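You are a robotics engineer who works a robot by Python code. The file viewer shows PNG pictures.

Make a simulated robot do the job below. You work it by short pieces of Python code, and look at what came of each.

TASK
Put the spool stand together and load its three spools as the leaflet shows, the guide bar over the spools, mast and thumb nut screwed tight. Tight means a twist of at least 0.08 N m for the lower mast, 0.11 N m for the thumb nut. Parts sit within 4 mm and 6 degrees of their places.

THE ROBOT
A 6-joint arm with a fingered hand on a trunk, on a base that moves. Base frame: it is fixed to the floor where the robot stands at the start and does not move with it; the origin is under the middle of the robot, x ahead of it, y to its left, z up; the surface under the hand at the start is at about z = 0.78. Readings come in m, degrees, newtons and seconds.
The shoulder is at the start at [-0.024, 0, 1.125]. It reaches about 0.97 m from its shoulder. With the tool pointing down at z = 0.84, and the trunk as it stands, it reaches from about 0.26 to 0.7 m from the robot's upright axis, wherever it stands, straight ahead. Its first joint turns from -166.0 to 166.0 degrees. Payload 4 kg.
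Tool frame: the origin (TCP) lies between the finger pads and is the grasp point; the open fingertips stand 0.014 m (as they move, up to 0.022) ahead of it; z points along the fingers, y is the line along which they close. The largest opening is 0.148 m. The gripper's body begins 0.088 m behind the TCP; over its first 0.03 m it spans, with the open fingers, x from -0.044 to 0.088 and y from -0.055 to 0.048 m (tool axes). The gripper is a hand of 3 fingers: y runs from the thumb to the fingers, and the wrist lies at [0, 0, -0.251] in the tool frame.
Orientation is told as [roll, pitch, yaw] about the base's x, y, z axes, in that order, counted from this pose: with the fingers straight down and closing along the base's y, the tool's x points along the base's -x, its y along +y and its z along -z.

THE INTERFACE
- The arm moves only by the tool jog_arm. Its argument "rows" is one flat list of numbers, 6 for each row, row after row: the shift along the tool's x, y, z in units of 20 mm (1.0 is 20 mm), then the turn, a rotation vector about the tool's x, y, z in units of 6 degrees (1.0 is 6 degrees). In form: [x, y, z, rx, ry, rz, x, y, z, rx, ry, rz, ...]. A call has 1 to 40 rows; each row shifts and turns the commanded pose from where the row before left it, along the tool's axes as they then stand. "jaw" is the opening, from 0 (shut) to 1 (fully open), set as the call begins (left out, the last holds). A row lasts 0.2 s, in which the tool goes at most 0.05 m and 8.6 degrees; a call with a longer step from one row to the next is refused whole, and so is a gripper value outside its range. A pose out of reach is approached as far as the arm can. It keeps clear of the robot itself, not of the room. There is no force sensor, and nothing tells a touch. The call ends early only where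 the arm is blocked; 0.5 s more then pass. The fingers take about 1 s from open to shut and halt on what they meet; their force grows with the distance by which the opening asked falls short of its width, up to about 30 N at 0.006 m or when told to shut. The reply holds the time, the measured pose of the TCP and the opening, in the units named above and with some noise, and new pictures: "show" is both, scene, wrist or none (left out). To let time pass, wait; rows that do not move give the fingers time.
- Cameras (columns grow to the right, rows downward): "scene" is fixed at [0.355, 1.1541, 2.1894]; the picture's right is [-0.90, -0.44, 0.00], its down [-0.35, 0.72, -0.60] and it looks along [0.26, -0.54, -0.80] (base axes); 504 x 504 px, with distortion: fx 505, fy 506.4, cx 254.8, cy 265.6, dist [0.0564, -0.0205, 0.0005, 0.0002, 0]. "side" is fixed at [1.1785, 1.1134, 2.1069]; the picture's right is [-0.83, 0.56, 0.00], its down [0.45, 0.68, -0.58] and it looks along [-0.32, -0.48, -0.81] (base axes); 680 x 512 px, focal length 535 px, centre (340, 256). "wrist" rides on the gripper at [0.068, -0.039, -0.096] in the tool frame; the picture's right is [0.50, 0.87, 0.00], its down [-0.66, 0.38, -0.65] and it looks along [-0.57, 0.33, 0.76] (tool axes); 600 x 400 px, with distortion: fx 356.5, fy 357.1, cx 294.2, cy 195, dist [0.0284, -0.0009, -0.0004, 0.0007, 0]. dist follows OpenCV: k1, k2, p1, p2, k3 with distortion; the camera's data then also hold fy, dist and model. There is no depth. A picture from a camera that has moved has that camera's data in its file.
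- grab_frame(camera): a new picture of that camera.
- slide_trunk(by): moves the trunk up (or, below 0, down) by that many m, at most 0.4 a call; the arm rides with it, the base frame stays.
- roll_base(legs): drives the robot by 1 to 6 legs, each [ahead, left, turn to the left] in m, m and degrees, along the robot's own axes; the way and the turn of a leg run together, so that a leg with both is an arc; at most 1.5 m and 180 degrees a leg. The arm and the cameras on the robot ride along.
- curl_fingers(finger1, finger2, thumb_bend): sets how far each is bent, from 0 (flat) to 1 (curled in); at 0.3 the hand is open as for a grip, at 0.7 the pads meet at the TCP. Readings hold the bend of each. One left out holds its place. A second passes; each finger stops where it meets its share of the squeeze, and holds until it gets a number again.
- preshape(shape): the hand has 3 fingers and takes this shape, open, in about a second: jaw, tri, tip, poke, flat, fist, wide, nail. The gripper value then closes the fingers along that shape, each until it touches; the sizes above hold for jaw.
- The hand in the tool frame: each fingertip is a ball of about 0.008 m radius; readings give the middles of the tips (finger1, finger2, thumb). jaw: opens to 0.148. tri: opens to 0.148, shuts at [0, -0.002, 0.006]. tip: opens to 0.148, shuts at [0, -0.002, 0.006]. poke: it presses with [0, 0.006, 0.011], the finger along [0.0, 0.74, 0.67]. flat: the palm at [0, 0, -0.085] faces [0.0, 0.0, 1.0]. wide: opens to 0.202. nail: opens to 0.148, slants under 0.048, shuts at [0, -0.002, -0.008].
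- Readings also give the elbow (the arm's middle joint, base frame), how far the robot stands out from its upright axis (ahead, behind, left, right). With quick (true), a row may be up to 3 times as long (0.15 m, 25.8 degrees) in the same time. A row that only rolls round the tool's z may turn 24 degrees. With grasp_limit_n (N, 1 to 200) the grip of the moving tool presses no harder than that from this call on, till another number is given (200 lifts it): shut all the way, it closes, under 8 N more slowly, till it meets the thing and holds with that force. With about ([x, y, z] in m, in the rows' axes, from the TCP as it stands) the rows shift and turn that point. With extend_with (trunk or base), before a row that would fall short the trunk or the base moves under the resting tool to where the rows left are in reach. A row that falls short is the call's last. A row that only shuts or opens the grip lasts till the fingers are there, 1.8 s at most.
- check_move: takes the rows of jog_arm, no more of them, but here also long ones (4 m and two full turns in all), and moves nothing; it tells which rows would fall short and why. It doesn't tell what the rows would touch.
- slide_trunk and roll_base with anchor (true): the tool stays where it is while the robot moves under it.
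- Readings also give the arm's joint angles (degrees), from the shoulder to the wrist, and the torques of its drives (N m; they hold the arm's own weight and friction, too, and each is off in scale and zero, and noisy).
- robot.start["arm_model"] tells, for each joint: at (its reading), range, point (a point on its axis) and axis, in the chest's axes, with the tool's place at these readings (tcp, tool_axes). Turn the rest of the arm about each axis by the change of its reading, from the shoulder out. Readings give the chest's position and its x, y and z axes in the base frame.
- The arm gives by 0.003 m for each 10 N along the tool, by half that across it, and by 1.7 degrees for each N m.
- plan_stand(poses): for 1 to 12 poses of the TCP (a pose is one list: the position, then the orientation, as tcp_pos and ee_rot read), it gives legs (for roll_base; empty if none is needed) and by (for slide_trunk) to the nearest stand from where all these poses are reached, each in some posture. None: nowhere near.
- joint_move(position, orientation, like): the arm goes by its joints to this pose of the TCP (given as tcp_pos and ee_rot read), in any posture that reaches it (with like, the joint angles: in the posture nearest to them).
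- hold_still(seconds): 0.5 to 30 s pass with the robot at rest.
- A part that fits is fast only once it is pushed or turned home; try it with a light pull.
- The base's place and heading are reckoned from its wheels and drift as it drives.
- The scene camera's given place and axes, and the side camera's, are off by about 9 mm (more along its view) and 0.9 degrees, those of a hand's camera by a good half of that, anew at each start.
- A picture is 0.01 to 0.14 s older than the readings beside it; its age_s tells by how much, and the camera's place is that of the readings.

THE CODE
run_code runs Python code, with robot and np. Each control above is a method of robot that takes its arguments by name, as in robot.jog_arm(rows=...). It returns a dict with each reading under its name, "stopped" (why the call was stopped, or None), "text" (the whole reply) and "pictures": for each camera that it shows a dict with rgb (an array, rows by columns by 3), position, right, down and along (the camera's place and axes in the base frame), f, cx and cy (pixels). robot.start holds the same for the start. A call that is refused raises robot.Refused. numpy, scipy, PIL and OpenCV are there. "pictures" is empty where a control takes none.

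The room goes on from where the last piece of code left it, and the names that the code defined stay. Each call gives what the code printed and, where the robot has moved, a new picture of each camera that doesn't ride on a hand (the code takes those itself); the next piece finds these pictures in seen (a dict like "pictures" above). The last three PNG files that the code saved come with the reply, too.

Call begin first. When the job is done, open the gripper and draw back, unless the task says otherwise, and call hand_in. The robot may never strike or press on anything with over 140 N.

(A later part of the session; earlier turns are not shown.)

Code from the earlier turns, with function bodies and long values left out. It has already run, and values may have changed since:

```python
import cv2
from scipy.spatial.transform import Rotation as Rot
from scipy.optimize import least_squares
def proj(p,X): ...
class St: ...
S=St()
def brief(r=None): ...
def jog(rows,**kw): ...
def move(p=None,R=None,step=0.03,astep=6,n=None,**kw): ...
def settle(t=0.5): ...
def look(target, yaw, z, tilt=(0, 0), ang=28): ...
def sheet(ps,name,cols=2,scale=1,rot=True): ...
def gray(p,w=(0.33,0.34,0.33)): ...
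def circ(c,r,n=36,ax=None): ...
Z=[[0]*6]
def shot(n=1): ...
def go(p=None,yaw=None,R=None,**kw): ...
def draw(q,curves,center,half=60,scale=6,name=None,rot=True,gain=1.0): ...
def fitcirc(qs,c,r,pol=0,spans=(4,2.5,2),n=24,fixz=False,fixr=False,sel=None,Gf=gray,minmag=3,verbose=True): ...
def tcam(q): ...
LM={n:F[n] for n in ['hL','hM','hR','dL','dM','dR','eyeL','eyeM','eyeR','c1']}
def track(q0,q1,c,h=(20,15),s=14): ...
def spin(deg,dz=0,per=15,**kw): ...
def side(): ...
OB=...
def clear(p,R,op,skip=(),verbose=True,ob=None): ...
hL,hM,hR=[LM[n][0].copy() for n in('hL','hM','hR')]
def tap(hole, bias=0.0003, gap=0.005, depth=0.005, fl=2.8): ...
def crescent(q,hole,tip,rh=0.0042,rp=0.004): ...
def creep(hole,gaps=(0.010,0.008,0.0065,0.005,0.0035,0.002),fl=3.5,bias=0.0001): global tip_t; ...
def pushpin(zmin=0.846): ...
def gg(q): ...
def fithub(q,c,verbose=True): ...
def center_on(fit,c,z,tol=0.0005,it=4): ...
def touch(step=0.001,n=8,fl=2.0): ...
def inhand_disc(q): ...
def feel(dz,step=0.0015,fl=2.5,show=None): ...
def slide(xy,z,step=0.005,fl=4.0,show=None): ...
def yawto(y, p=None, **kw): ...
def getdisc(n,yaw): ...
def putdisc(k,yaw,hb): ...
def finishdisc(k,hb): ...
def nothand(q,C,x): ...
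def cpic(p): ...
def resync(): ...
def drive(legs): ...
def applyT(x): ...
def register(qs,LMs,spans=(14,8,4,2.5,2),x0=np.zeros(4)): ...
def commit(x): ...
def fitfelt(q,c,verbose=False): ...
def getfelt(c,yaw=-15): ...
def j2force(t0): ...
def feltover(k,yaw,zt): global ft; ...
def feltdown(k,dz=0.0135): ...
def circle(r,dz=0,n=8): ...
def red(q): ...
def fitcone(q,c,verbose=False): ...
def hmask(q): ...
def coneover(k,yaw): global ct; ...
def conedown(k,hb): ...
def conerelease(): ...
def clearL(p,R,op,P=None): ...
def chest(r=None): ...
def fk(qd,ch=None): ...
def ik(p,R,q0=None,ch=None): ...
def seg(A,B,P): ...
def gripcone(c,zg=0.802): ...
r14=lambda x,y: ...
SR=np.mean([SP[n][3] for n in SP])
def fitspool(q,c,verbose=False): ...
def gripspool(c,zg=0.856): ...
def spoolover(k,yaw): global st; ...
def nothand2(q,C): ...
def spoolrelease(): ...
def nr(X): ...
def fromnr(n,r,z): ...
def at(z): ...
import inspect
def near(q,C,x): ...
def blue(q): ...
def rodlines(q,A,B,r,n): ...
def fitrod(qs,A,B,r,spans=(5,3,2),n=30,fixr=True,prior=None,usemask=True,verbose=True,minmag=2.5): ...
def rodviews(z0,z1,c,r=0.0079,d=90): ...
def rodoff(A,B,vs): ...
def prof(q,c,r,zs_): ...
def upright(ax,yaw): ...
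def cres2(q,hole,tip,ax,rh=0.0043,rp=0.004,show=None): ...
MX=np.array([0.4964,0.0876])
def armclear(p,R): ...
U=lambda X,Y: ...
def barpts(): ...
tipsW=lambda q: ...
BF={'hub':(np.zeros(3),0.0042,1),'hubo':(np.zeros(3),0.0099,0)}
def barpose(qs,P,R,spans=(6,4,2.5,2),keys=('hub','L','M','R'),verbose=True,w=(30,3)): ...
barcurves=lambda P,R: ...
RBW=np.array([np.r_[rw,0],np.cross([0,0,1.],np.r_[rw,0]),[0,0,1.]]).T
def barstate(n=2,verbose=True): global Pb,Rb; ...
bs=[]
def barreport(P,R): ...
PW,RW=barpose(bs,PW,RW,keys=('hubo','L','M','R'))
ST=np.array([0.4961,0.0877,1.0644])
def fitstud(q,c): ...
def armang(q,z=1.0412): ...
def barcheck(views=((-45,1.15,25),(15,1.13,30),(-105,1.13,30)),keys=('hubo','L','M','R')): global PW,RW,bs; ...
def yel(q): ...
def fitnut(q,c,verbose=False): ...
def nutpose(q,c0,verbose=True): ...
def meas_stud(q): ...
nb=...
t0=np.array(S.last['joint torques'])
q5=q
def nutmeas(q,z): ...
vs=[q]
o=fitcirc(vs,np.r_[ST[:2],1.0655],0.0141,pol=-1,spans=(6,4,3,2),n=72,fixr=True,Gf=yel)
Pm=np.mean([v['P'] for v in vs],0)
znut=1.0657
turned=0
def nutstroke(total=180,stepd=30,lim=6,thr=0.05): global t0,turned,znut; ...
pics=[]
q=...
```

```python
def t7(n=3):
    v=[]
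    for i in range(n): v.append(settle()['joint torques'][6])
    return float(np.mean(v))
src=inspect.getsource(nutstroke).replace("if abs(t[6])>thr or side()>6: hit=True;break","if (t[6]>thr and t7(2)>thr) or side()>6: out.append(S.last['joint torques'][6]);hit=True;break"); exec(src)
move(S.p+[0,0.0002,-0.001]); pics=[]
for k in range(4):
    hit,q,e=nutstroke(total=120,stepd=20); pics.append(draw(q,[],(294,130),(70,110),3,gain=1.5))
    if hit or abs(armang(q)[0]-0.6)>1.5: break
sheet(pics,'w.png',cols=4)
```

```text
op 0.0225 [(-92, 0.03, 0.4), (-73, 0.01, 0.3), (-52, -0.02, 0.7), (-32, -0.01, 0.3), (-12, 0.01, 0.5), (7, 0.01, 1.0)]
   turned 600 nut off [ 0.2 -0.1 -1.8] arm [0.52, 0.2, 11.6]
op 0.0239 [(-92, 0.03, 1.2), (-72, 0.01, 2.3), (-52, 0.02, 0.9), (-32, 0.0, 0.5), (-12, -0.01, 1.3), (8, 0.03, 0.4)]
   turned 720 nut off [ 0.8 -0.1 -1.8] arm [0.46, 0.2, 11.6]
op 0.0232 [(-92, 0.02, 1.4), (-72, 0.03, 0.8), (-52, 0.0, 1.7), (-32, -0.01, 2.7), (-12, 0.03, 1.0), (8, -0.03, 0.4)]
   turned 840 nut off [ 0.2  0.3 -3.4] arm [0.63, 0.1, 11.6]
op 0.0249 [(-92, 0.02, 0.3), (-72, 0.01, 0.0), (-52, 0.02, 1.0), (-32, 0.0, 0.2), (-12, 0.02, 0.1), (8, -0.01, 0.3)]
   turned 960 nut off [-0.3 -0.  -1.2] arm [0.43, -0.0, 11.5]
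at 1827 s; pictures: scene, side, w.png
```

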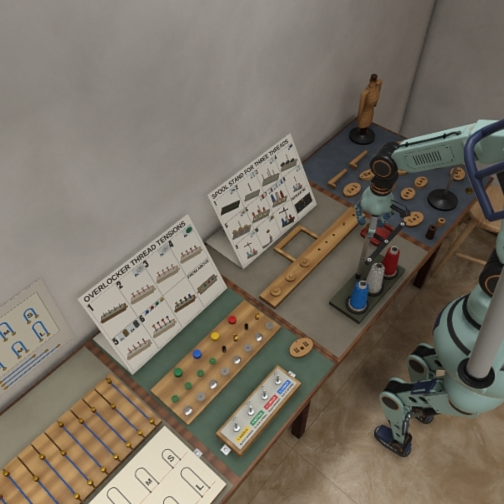

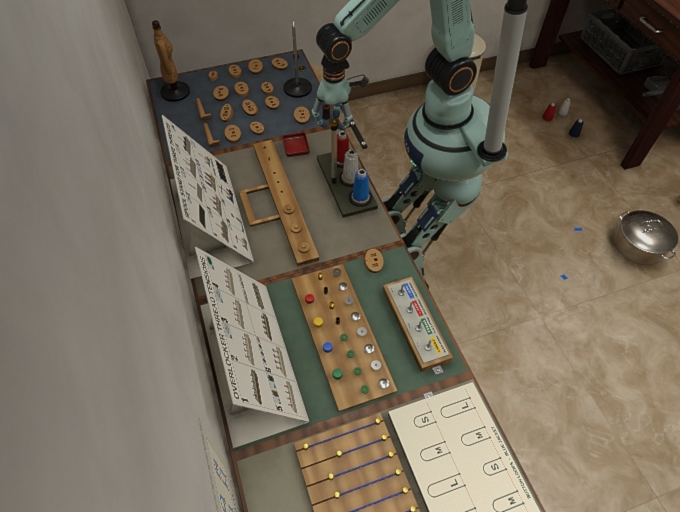

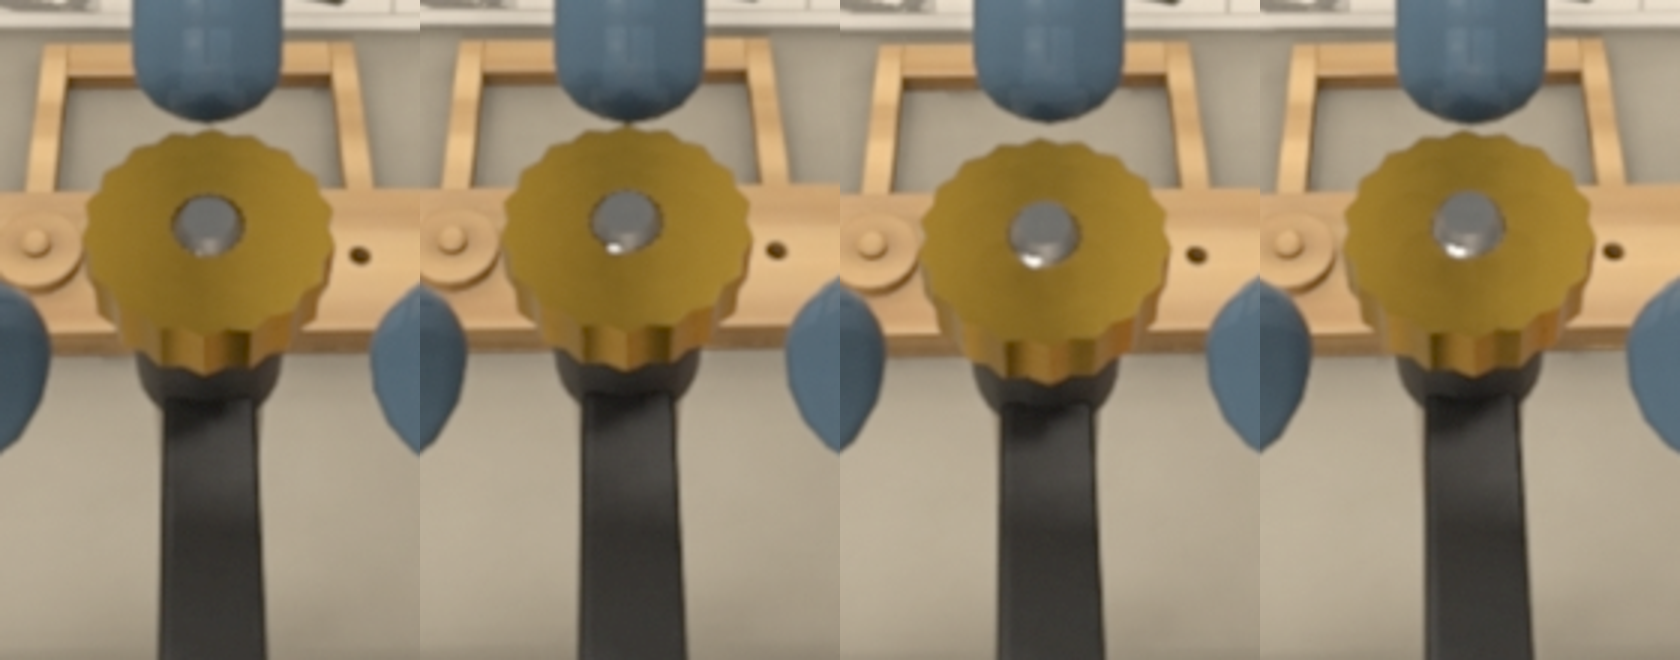

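```python
pics=[]
for k in range(8):
    hit,q,e=nutstroke(total=60,stepd=15); pics.append(draw(q,[],(294,130),(70,110),3,gain=1.5))
    if hit or abs(armang(q)[0]-0.6)>1.2: break
sheet(pics,'w.png',cols=4)
```

```text
op 0.0252 [(-66, -0.01, 0.7), (-51, -0.03, 0.2), (-36, 0.02, 0.4), (-21, 0.0, 1.1)]
   turned 1020 nut off [-0.2 -0.2 -2.8] arm [0.33, -0.9, 11.5]
op 0.025 [(-66, 0.03, 0.0), (-51, -0.01, 0.6), (-36, -0.04, 1.7), (-22, 0.04, 0.6)]
   turned 1080 nut off [ 0.4  0.7 -1.2] arm [0.5, -0.2, 11.5]
op 0.0232 [(-66, -0.03, 2.0), (-51, 0.02, 2.7), (-37, -0.02, 1.0), (-22, 0.04, 0.7)]
   turned 1140 nut off [ 0.1  0.5 -1.1] arm [-0.08, -0.1, 11.5]
op 0.0218 [(-67, -0.01, 0.4), (-51, 0.05, 2.1), (-36, 0.04, 2.8), (-21, 0.0, 0.3)]
   turned 1200 nut off [ 0.7 -0.2 -2. ] arm [-1.08, -0.5, 11.6]
at 1861 s; pictures: scene, side, w.png
```

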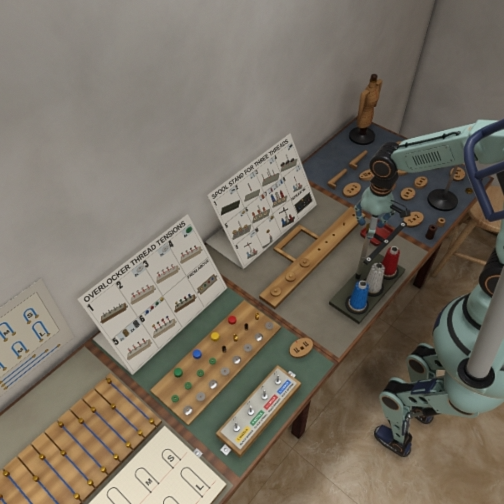

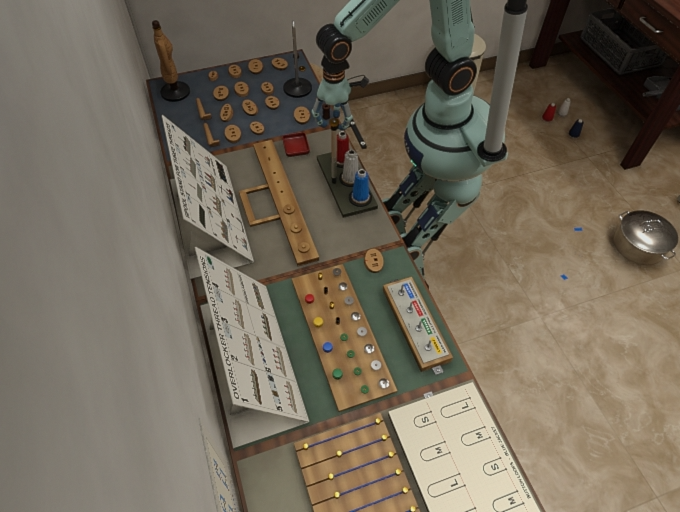

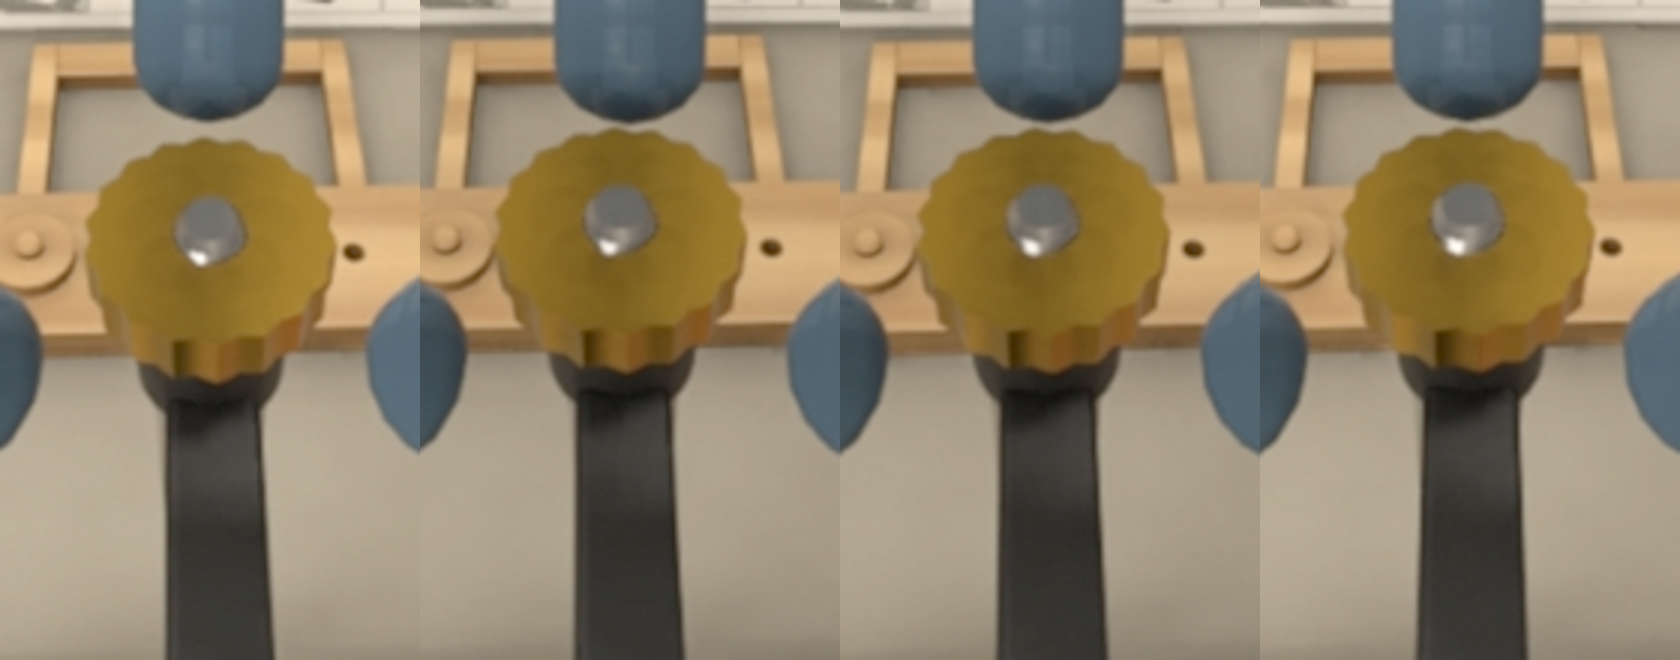

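```python
Pn=S.p.copy(); Rn=S.R.copy()
def quickbar(back=True):
    global PW,RW,bs
    Pn=S.p.copy(); Rn=S.R.copy()
    move(S.p+[0,0,0.03],step=0.01); p,R=look(np.array([0.455,0.10,1.04]),-45,1.135,ang=24); move(p-S.off,Rn,step=0.02); jog(Z*3,jaw=1.0); settle(); q=shot(3); bs=[q]
    ee={}
    for k in 'LMR':
        # eyelet centre in the picture: white ring nearest the prediction
        u=proj(q,PW+RW@BF[k][0])[0]; x0,y0=int(u[0]),int(u[1]); W=gray(q)[max(0,y0-30):y0+31,x0-30:x0+31]
        ys,xs=np.mgrid[-14:15,-14:15]; rr_=np.hypot(xs,ys); K=((rr_>4.5)&(rr_<9)).astype(np.float32); K/=K.sum(); K2=((rr_<3)|((rr_>11)&(rr_<13))).astype(np.float32); K-=K2/K2.sum()
        m=cv2.filter2D(W.astype(np.float32),-1,K); j,i=np.unravel_index(m.argmax(),m.shape); ee[k]=np.array([x0-30+i,max(0,y0-30)+j],float)
    piv=np.r_[ST[:2],1.041]
    def pose(x): R=Rot.from_rotvec([0,0,x[2]]).as_matrix()@RBW@Rot.from_rotvec([x[0],x[1],0]).as_matrix(); return piv+R@[0,0,0.009],R
    def res(x): P,R=pose(x); return np.r_[np.concatenate([proj(q,P+R@BF[k][0])[0]-ee[k] for k in 'LMR']),x[:2]*5]
    x=least_squares(res,np.zeros(3)).x; PW,RW=pose(x); PW,RW=barpose([q],PW,RW,keys=('L','M','R'),spans=(3,2.5,2),w=(1500,10)); barreport(PW,RW)
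    draw(q,barcurves(PW,RW)[1:],(300,120),(300,120),2,'w2.png',gain=1.3)
    if back: jog(Z*3,jaw=0.28); move(Pn+[0,0,0.03],Rn,step=0.02); move(Pn,Rn,step=0.008)
quickbar()
```

```text
bar ['L', 'M', 'R'] d [ 0.5 -0.8 -0.1] [ 0.3 -1.1 -0. ] rms 0.21
hub top [0.4964 0.087  1.0499] ang [-2.74 -0.29 -0.97]
  eye L off (n,row) mm 1.5 0.9 z 1.0396
  eye M off (n,row) mm 0.1 0.8 z 1.0389
  eye R off (n,row) mm -1.6 0.8 z 1.0389
at 1871 s; pictures: scene, side, w2.png
```

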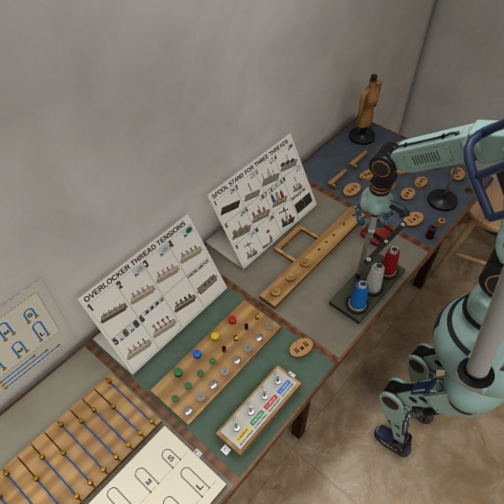

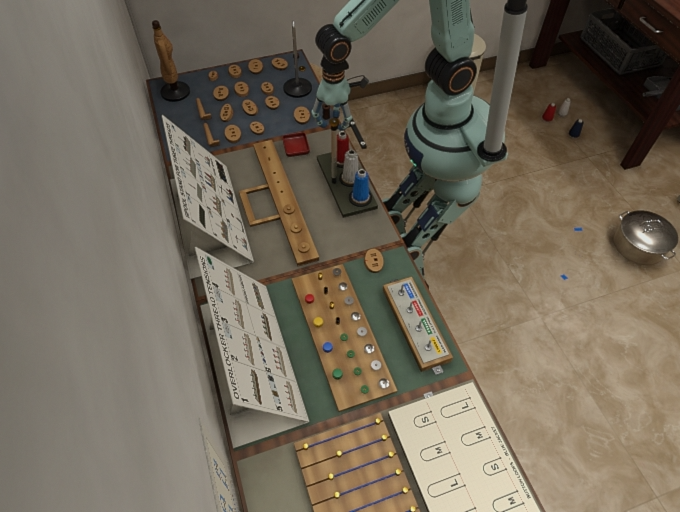

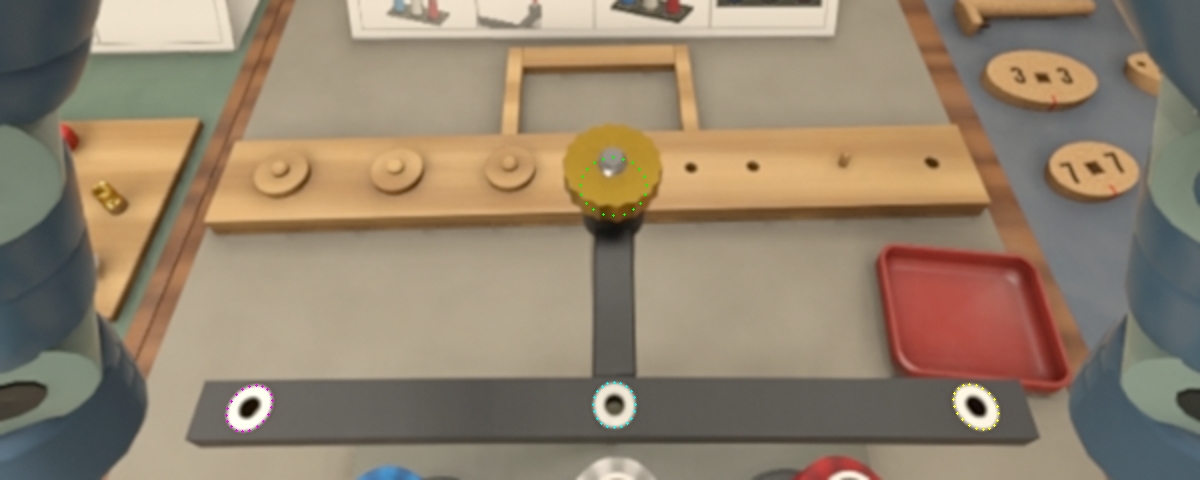

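```python
pics=[]
for k in range(6):
    hit,q,e=nutstroke(total=40,stepd=10,thr=0.045); pics.append(draw(q,[],(294,130),(70,110),3,gain=1.5))
    if hit or armang(q)[0]<-3: break
quickbar()
```

```text
op 0.0258 [(-61, -0.01, 0.4), (-51, 0.01, 0.5), (-41, 0.04, 2.9), (-31, 0.01, 0.7)]
   turned 1240 nut off [ 0.2 -0.7 -1.9] arm [-1.52, -0.5, 11.6]
op 0.0253 [(-62, -0.02, 0.1), (-51, -0.02, 0.3), (-41, 0.0, 1.0), (-31, -0.02, 0.4)]
   turned 1280 nut off [-0.7 -1.2 -2.3] arm [-1.64, -0.5, 11.6]
op 0.0245 [(-61, -0.02, 0.7), (-51, 0.02, 0.8), (-41, -0.01, 0.3), (-31, -0.02, 1.3)]
   turned 1320 nut off [-0.3 -0.5 -1.9] arm [-2.07, -0.8, 11.7]
op 0.0227 [(-61, 0.02, 1.4), (-51, -0.02, 1.7), (-41, 0.02, 2.2), (-30, -0.04, 3.7)]
   turned 1360 nut off [-0.3 -0.9 -1.2] arm [-2.55, -0.4, 11.6]
op 0.0262 [(-60, 0.02, 0.3), (-51, -0.01, 0.4), (-41, -0.02, 0.9), (-31, 0.03, 1.5)]
   turned 1400 nut off [-1.1 -0.3 -1.4] arm [-3.26, -0.4, 11.7]
  bar ['L', 'M', 'R'] d [-0.2 -1.6 -0.1] [ 1.4 -0.6  0. ] rms 0.32
hub top [0.4959 0.0863 1.0499] ang [-0.25  0.12 -3.25]
  eye L off (n,row) mm 4.6 2.3 z 1.0414
  eye M off (n,row) mm -0.5 2.3 z 1.0415
  eye R off (n,row) mm -5.9 2.5 z 1.0421
at 1920 s; pictures: scene, side, w2.png
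```

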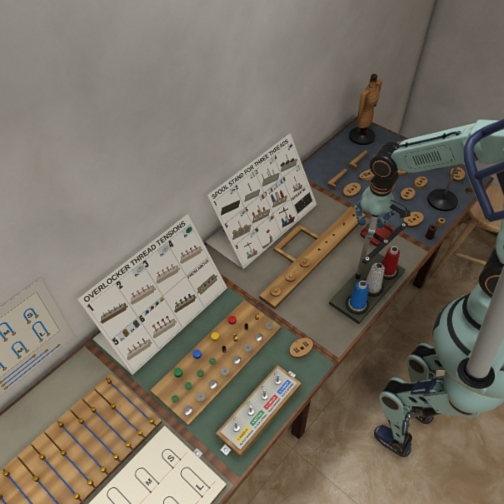

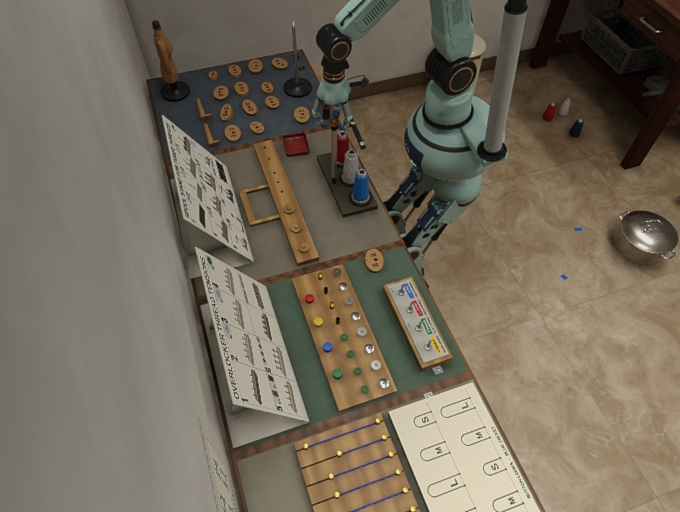

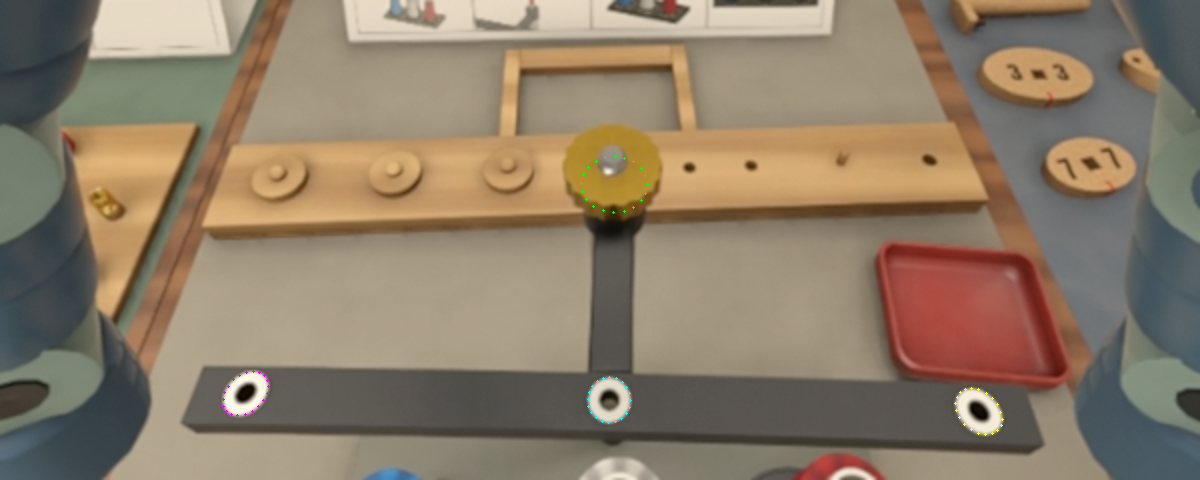

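```python
move(S.p+[-0.0004,-0.0005,0]); settle(); t0=np.array(S.last['joint torques'])
spin(15); jog(Z*4,jaw=0,grasp_limit_n=6); o_=[]
for i in range(3): spin(-10); o_.append(S.last['joint torques'][6])
jog(Z*3,jaw=0.33); spin(15); settle(); q=shot(2); turned-=30; print(o_,armang(q),S.last['ee_rot'])
Pn=S.p.copy(); move(S.p+[0,0,1.0455-q['P'][2]],step=0.005); settle(); q=shot(2); print(q['P'],armang(q),S.last['fingertips'])
def pusharm(deg):
    spin(-(deg-6),per=8); o_=[]
    for i in range(4):
        spin(-1.5); o_.append(S.last['joint torques'][6])
        if o_[-1]<-0.06 and t7(2)<-0.05: break
    settle(); p=shot(); spin(deg-6+1.5*(i+1),per=10); settle(); q=shot(2); print(deg,o_,[float(v) for v in armang(q)],S.last['ee_rot']); return p,q
p,q=pusharm(29)
sheet([draw(j,[],(294,150),(150,150),2,gain=1.4) for j in(p,q)],'w.png')
```

```text
[0.02, -0.01, 0.02] (np.float64(-2.68), np.float64(-0.3), 11.6) [-0.4, 0.0, -46.9]
[0.4956 0.087  1.0473] (np.float64(-2.65), np.float64(-0.7), 11.6) [[0.0274, 0.0158, 0.0051], [-0.0276, 0.0164, 0.0064], [0.0005, -0.0323, 0.0059]]
29 [0.04, 0.02, 0.02, 0.06] [-2.52, -0.5, 11.6] [-0.3, -0.1, -46.9]
at 1934 s; pictures: scene, side, w.png
```

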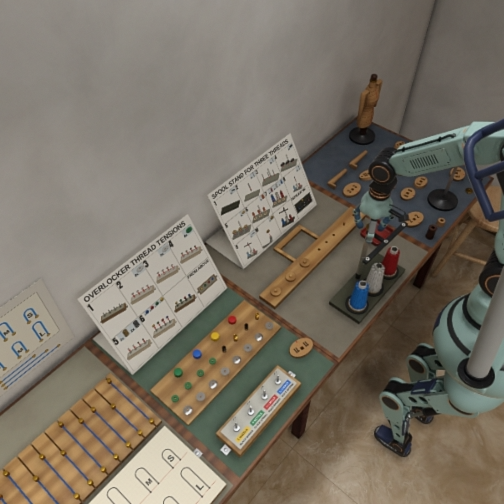

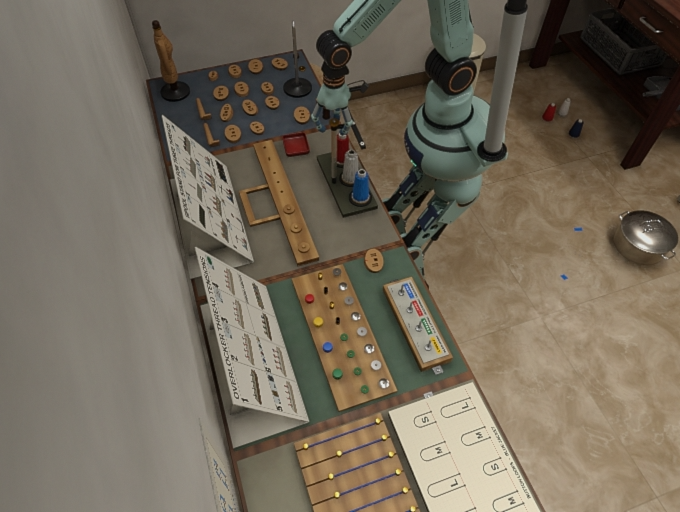

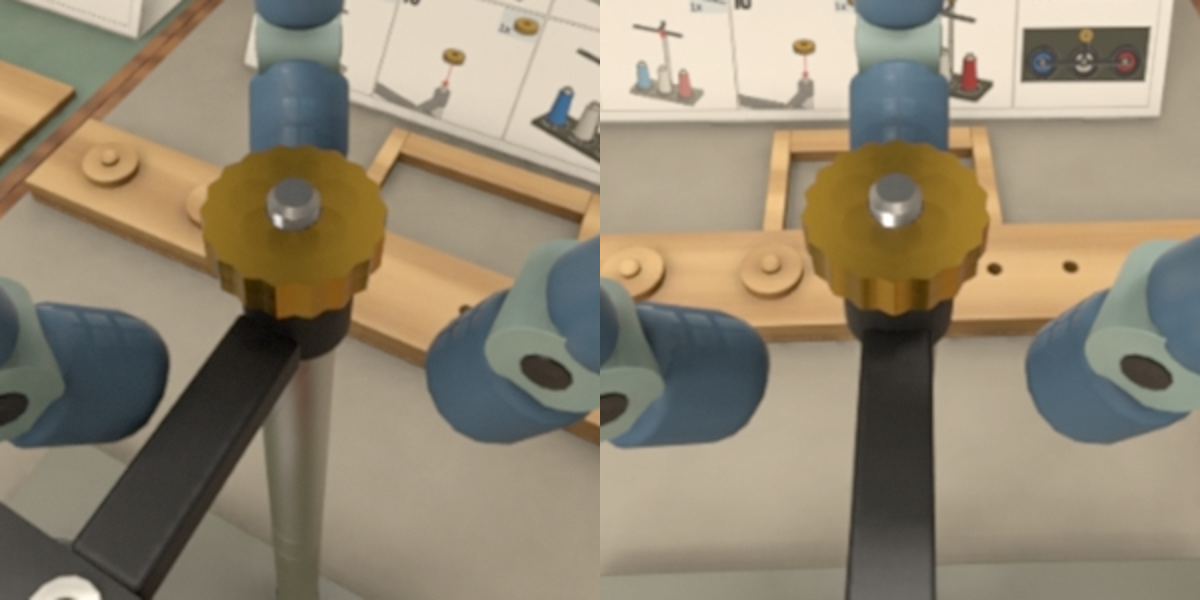

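```python
move(S.p-[0,0,0.0015]); d=33; goal=1.2
for k in range(5):
    p,q=pusharm(d); a_=armang(q)[0]
    if a_>goal-0.35: break
    d+=min(2.5,goal-a_)
sheet([draw(j,[],(294,150),(150,150),2,gain=1.4) for j in(p,q)],'w.png')
```

```text
33 [-0.03, 0.05, -0.03, -0.02] [-2.81, -0.4, 11.7] [-0.2, 0.2, -47.2]
35.5 [-0.01, 0.02, 0.03, -0.05] [-2.61, -0.2, 11.6] [-0.1, 0.1, -47.2]
38.0 [0.04, -0.02, -0.03, 0.05] [-0.31, 0.3, 11.7] [-0.1, 0.2, -47.2]
39.51 [0.01, 0.02, -0.03, 0.03] [-0.24, -1.0, 11.7] [-0.1, 0.0, -47.2]
40.949999999999996 [-0.02, -0.01, 0.04, 0.02] [2.2, -0.1, 11.8] [-0.2, 0.0, -47.3]
at 1962 s; pictures: scene, side, w.png
```

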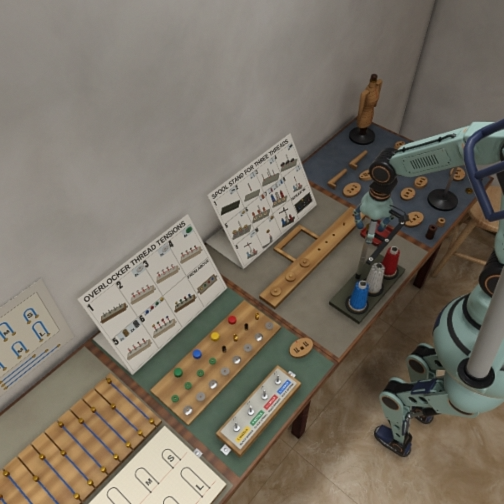

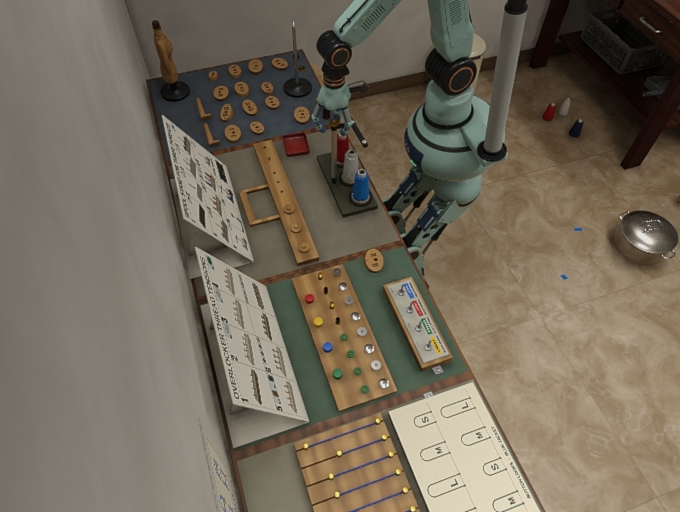

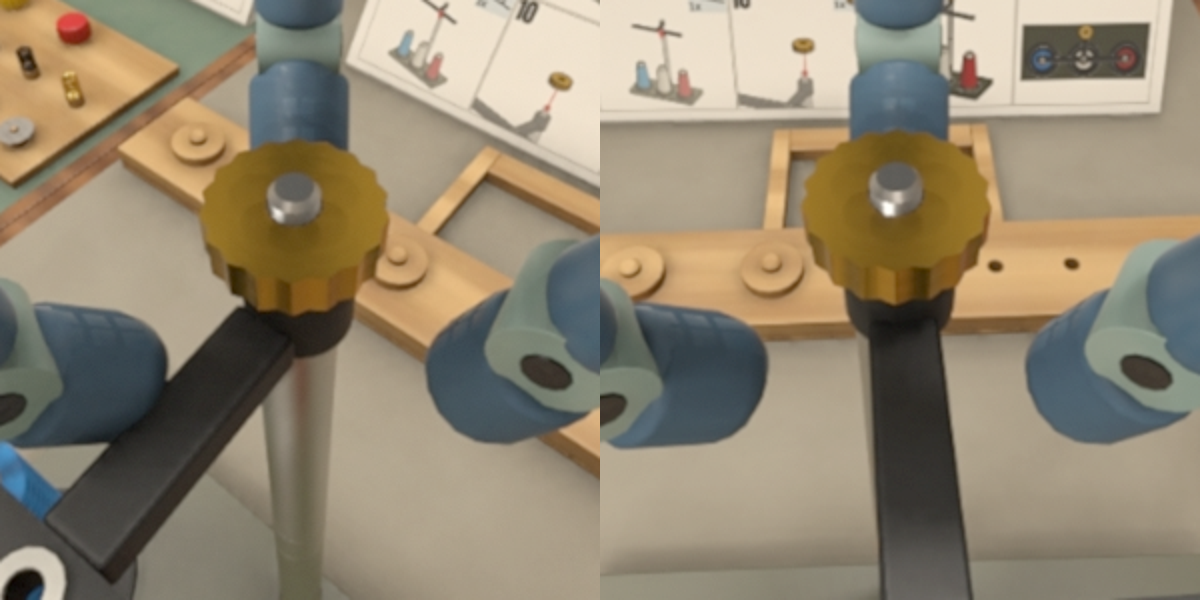

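```python
move(np.r_[S.p[:2],Pn[2]],step=0.005); jog(Z*2,jaw=0.28); spin(-2); settle(); q=shot(2); znut=1.0612; e=nutmeas(q,znut)-q['P']; print(e)
if np.abs(e[:2]).max()>0.0005: move(S.p+np.r_[e[:2]*0.7,0])
for k in range(6):
    hit,q,e=nutstroke(total=30,stepd=7.5,thr=0.045)
    if hit or armang(q)[0]<-0.8: break
quickbar()
```

```text
[-0.0005  0.0008 -0.0002]
op 0.0238 [(-60, 0.01, 0.3), (-53, 0.0, 0.8), (-45, 0.0, 0.4), (-38, -0.01, 0.3)]
   turned 1400.0 nut off [-0.2 -0.5 -0.6] arm [2.07, -0.4, 11.6]
op 0.0237 [(-60, 0.02, 1.4), (-53, 0.03, 0.5), (-45, -0.01, 0.4), (-38, 0.04, 0.7)]
   turned 1430.0 nut off [-0.2 -0.2 -1.1] arm [1.78, 0.2, 11.7]
op 0.0273 [(-60, 0.03, 0.2), (-53, 0.04, 0.3), (-45, 0.03, 1.5), (-38, 0.04, 1.4)]
   turned 1460.0 nut off [ 1.4  0.3 -0.7] arm [1.18, -1.1, 11.7]
op 0.023 [(-60, 0.02, 1.4), (-53, 0.08, 0.4), (-45, 0.05, 1.0), (-38, 0.1, 2.0), 0.1]
   turned 1490.0 nut off [ 0.8 -0.4 -2. ] arm [1.02, -0.6, 11.8]
  bar ['L', 'M', 'R'] d [-0.  -1.3 -0.1] [ 0.9 -0.7  0.1] rms 0.26
hub top [0.4962 0.0866 1.0499] ang [ 0.11 -0.04  0.77]
  eye L off (n,row) mm -1.8 -1.4 z 1.042
  eye M off (n,row) mm -0.4 -1.5 z 1.0418
  eye R off (n,row) mm 0.6 -1.5 z 1.0422
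at 2011 s; pictures: scene, side, w2.png
```

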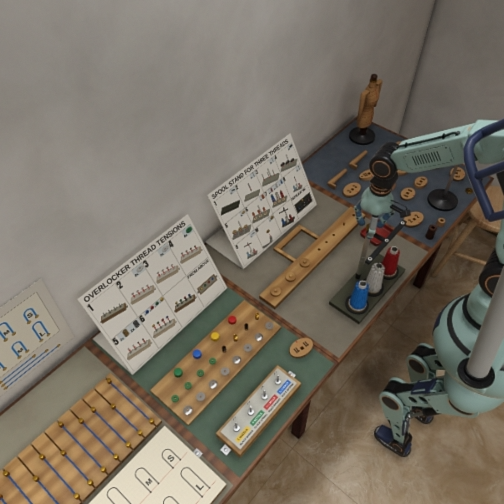

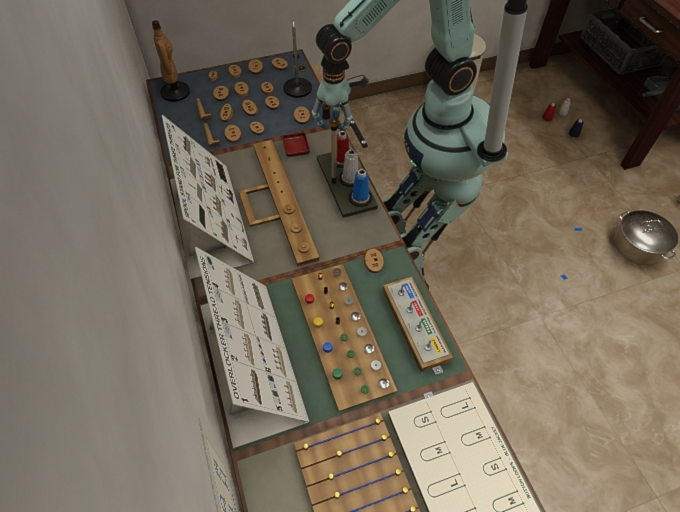

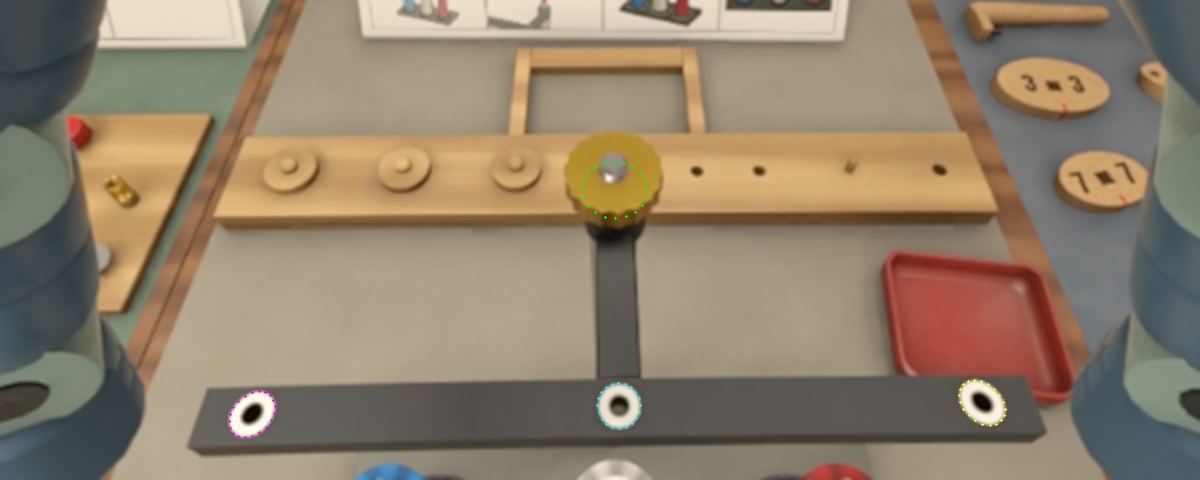

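```python
move(S.p+[0,0,0.0005]); settle(); q=shot(2); e=nutmeas(q,znut)-q['P']; print(e)
if np.abs(e[:2]).max()>0.0005: move(S.p+np.r_[e[:2]*0.7,0]); settle(); q=shot(2); e=nutmeas(q,znut)-q['P']; print(e)
spin(-10); z7=t7(8); t0=np.array(S.last['joint torques']); print('zero',round(z7,3)); qa=shot(2)
jog(Z*4,jaw=0,grasp_limit_n=14); print('grip',round(t7(3)-z7,3),side(),S.last['fingertips']); done=0; pics=[shot(2)]
for i in range(10):
    spin(3); done+=3; m=t7(4)-z7; q=shot(2); pics.append(q); print(done,S.last['joint angles'][6],round(m,3),side(),[float(v) for v in armang(q)],S.last['opening'])
    if m>0.135:
        m=t7(6)-z7; print('  again',round(m,3))
        if m>0.14: break
    if side()>6 or armang(q)[0]<-1.0: break
jog(Z*3,jaw=0.28); spin(10-done); settle(); q=shot(2); print(armang(q),round(t7(4)-z7,3))
sheet([draw(j,[],(294,130),(70,110),3,gain=1.5) for j in (pics[0],pics[len(pics)//2],pics[-1],q)],'w.png',cols=4)
```

```text
[ 0.0003 -0.0002 -0.0013]
zero 0.0
grip -0.003 0.5 [[0.017, 0.0105, 0.0062], [-0.0184, 0.0105, 0.006], [-0.0002, -0.019, 0.0065]]
3 -59.6 0.058 0.5 [1.66, -0.4, 13.0] 0.0241
6 -56.7 0.092 0.4 [0.32, -0.7, 11.8] 0.0241
9 -53.4 0.098 2.3 [0.51, -0.2, 11.7] 0.0241
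12 -50.5 0.107 0.7 [0.52, -0.4, 11.7] 0.0237
15 -47.7 0.122 0.6 [0.53, -0.2, 12.3] 0.0237
18 -44.7 0.125 0.4 [1.85, 1.6, 14.4] 0.0238
21 -41.5 0.122 0.5 [-0.81, -0.7, 11.7] 0.0235
24 -38.7 0.145 0.4 [-0.81, -1.5, 11.8] 0.0237
  again 0.138
27 -35.8 0.145 0.5 [-1.22, 0.1, 12.1] 0.0237
  again 0.145
(np.float64(-0.67), np.float64(-0.9), 11.6) -0.003
at 2054 s; pictures: scene, side, w.png
```

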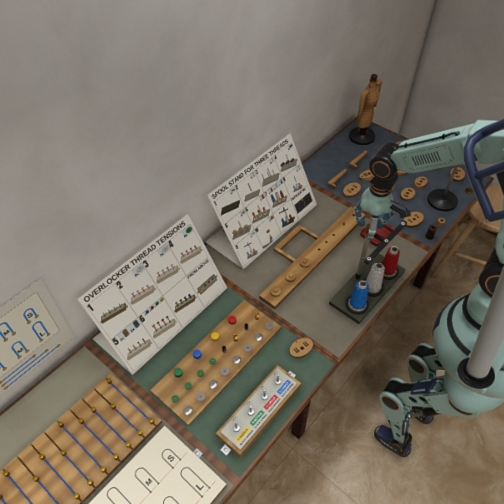

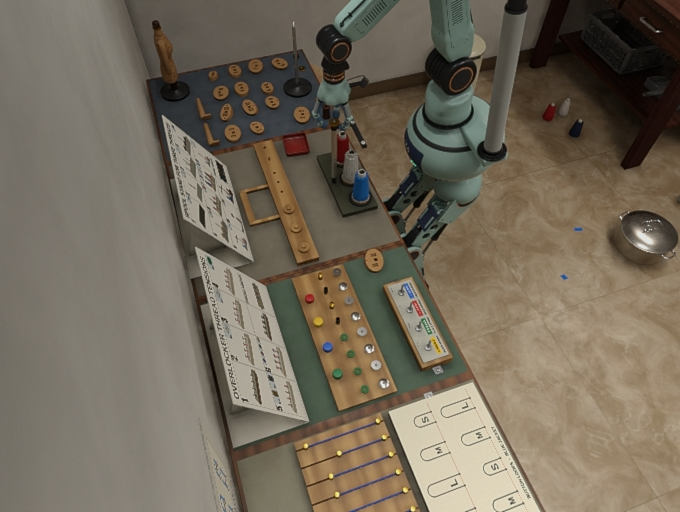

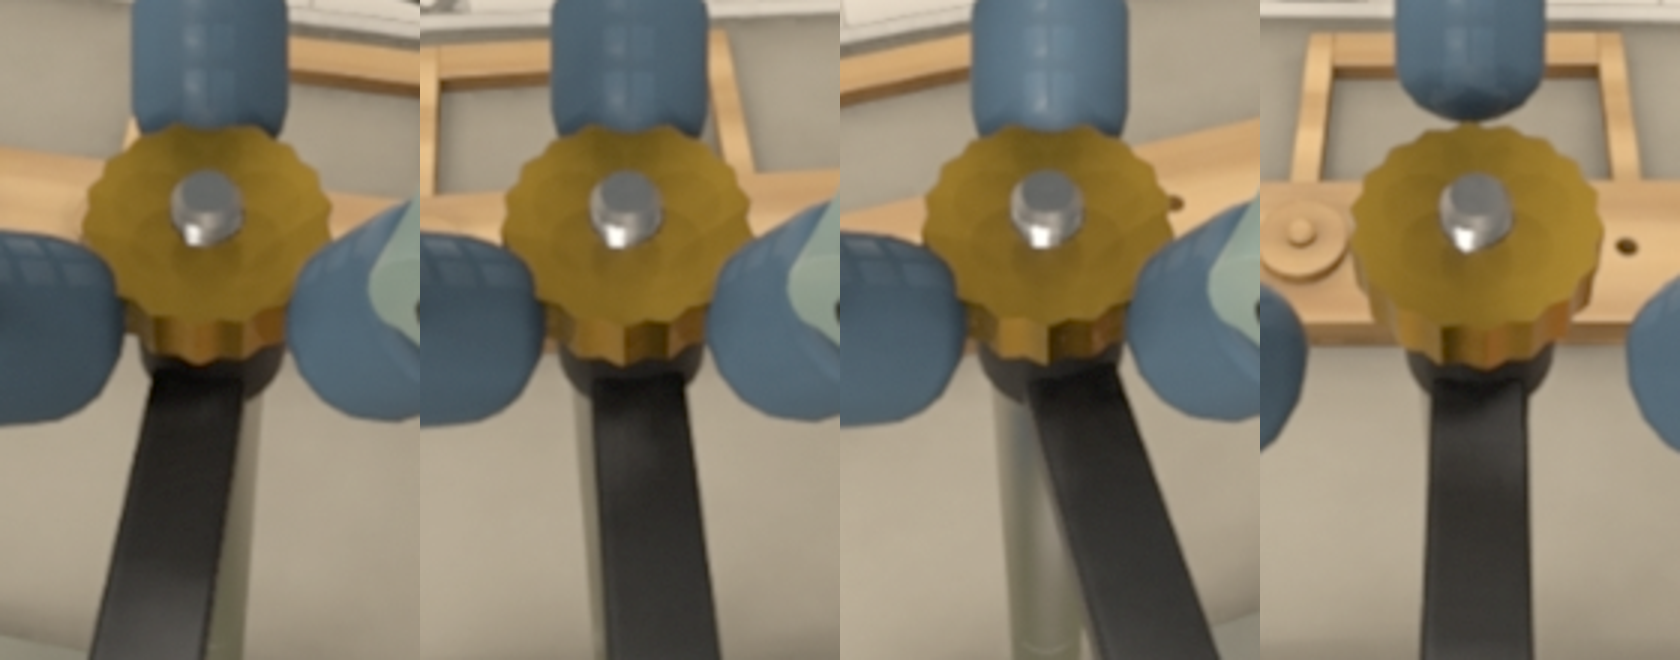

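```python
move(S.p+[0,0,0.03],step=0.008); move(S.p+[0,0,0.045],step=0.015); jog(Z*3,jaw=1.0); resync(); S.yaw=-45
barcheck(keys=('L','M','R'))
nn=fitcirc(bs,np.r_[ST[:2],1.061],0.0141,pol=-1,spans=(4,3,2),n=72,fixr=True,Gf=yel)
```

```text
bar ['L', 'M', 'R', 'L', 'M', 'M', 'R'] d [ 0.5  0.5 -1.5] [ 0.2  1.1 -1.3] rms 0.34
hub top [0.4967 0.087  1.0484] ang [ 1.27  0.02 -0.54]
  eye L off (n,row) mm 0.4 0.6 z 1.0417
  eye M off (n,row) mm -0.3 0.5 z 1.0415
  eye R off (n,row) mm -1.3 0.4 z 1.042
  circle [0.4961 0.0876 1.0607 0.0141] rms px 0.37 n 214
at 2066 s; pictures: scene, side, w.png
```

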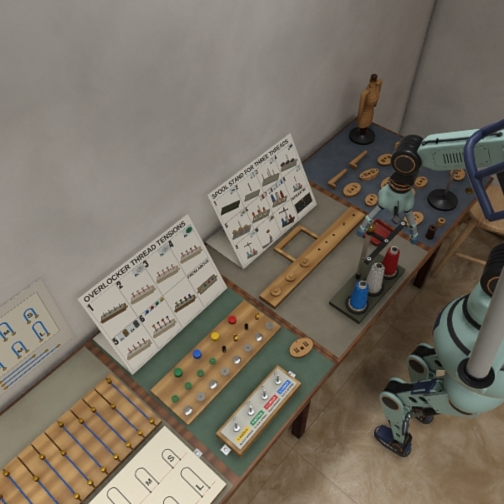

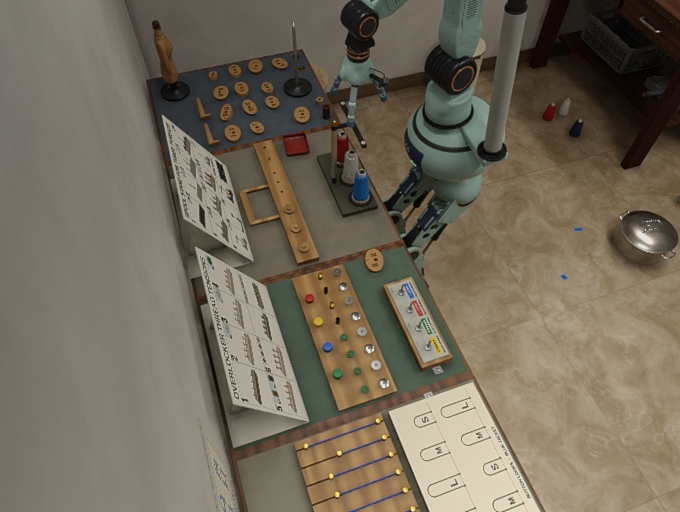

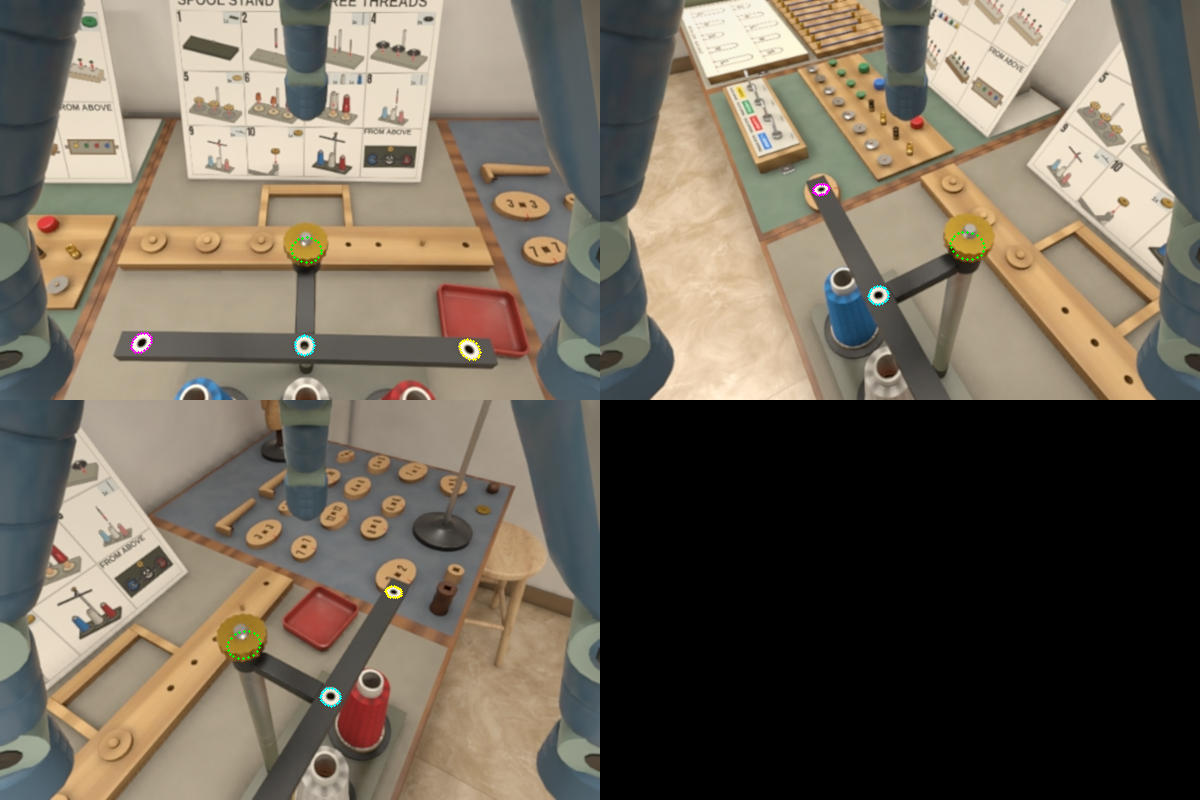

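```python
OB['barR']=(np.array([0.412,0.001]),0.012,0.012,1.03,1.045); OB['barL']=(np.array([0.467,0.204]),0.012,0.012,1.03,1.045); OB['nut']=(MX,0.015,0.015,1.05,1.066)
fq=[]
go([0.50,0.14,1.15],step=0.025); 
for p,yaw in(([0.63,0.19,1.0],-186),([0.61,0.0,1.0],-240)):
    print(armclear(p,yaw),end=''); clear(p,yaw,0.148)
    yawto(yaw,np.r_[p[:2],1.14],step=0.025); go(p,step=0.02); settle(); fq.append(shot(3)); go(np.r_[p[:2],1.14],step=0.025)
for k,hh in zip('LMR',(hL,hM,hR)):
    c=fitcirc(fq,LM['T'+k][0],SR,pol=1,spans=(5,3,2),n=36,fixr=True,verbose=False); print(k,'spool top off mm',((c[:2]-hh[:2])*1000).round(1),'z',c[2].round(4))
sheet([draw(j,[],(300,200),(300,200),1,gain=1.2) for j in fq],'w.png',cols=2,scale=1.6)
```

```text
(array([-21.,  22.,   0.,  99.,  -3.,  52., 103.]), np.float64(0.0), [0.347, 0.246], array([0.34, 0.16, 1.44]), array([0.63, 0.19, 1.25]))  clear mm {}
(array([  2.,  22.,   0.,  99.,   0.,  52., 132.]), np.float64(0.0), [0.345, 0.23], array([0.33, 0.09, 1.43]), array([0.61, 0.  , 1.25]))  clear mm {'nut': 39}
L spool top off mm [-2.5 -0.3] z 0.9206
M spool top off mm [138.7 -90.3] z 1.0278
R spool top off mm [-2.6  1.8] z 0.9204
at 2080 s; pictures: scene, side, w.png
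```

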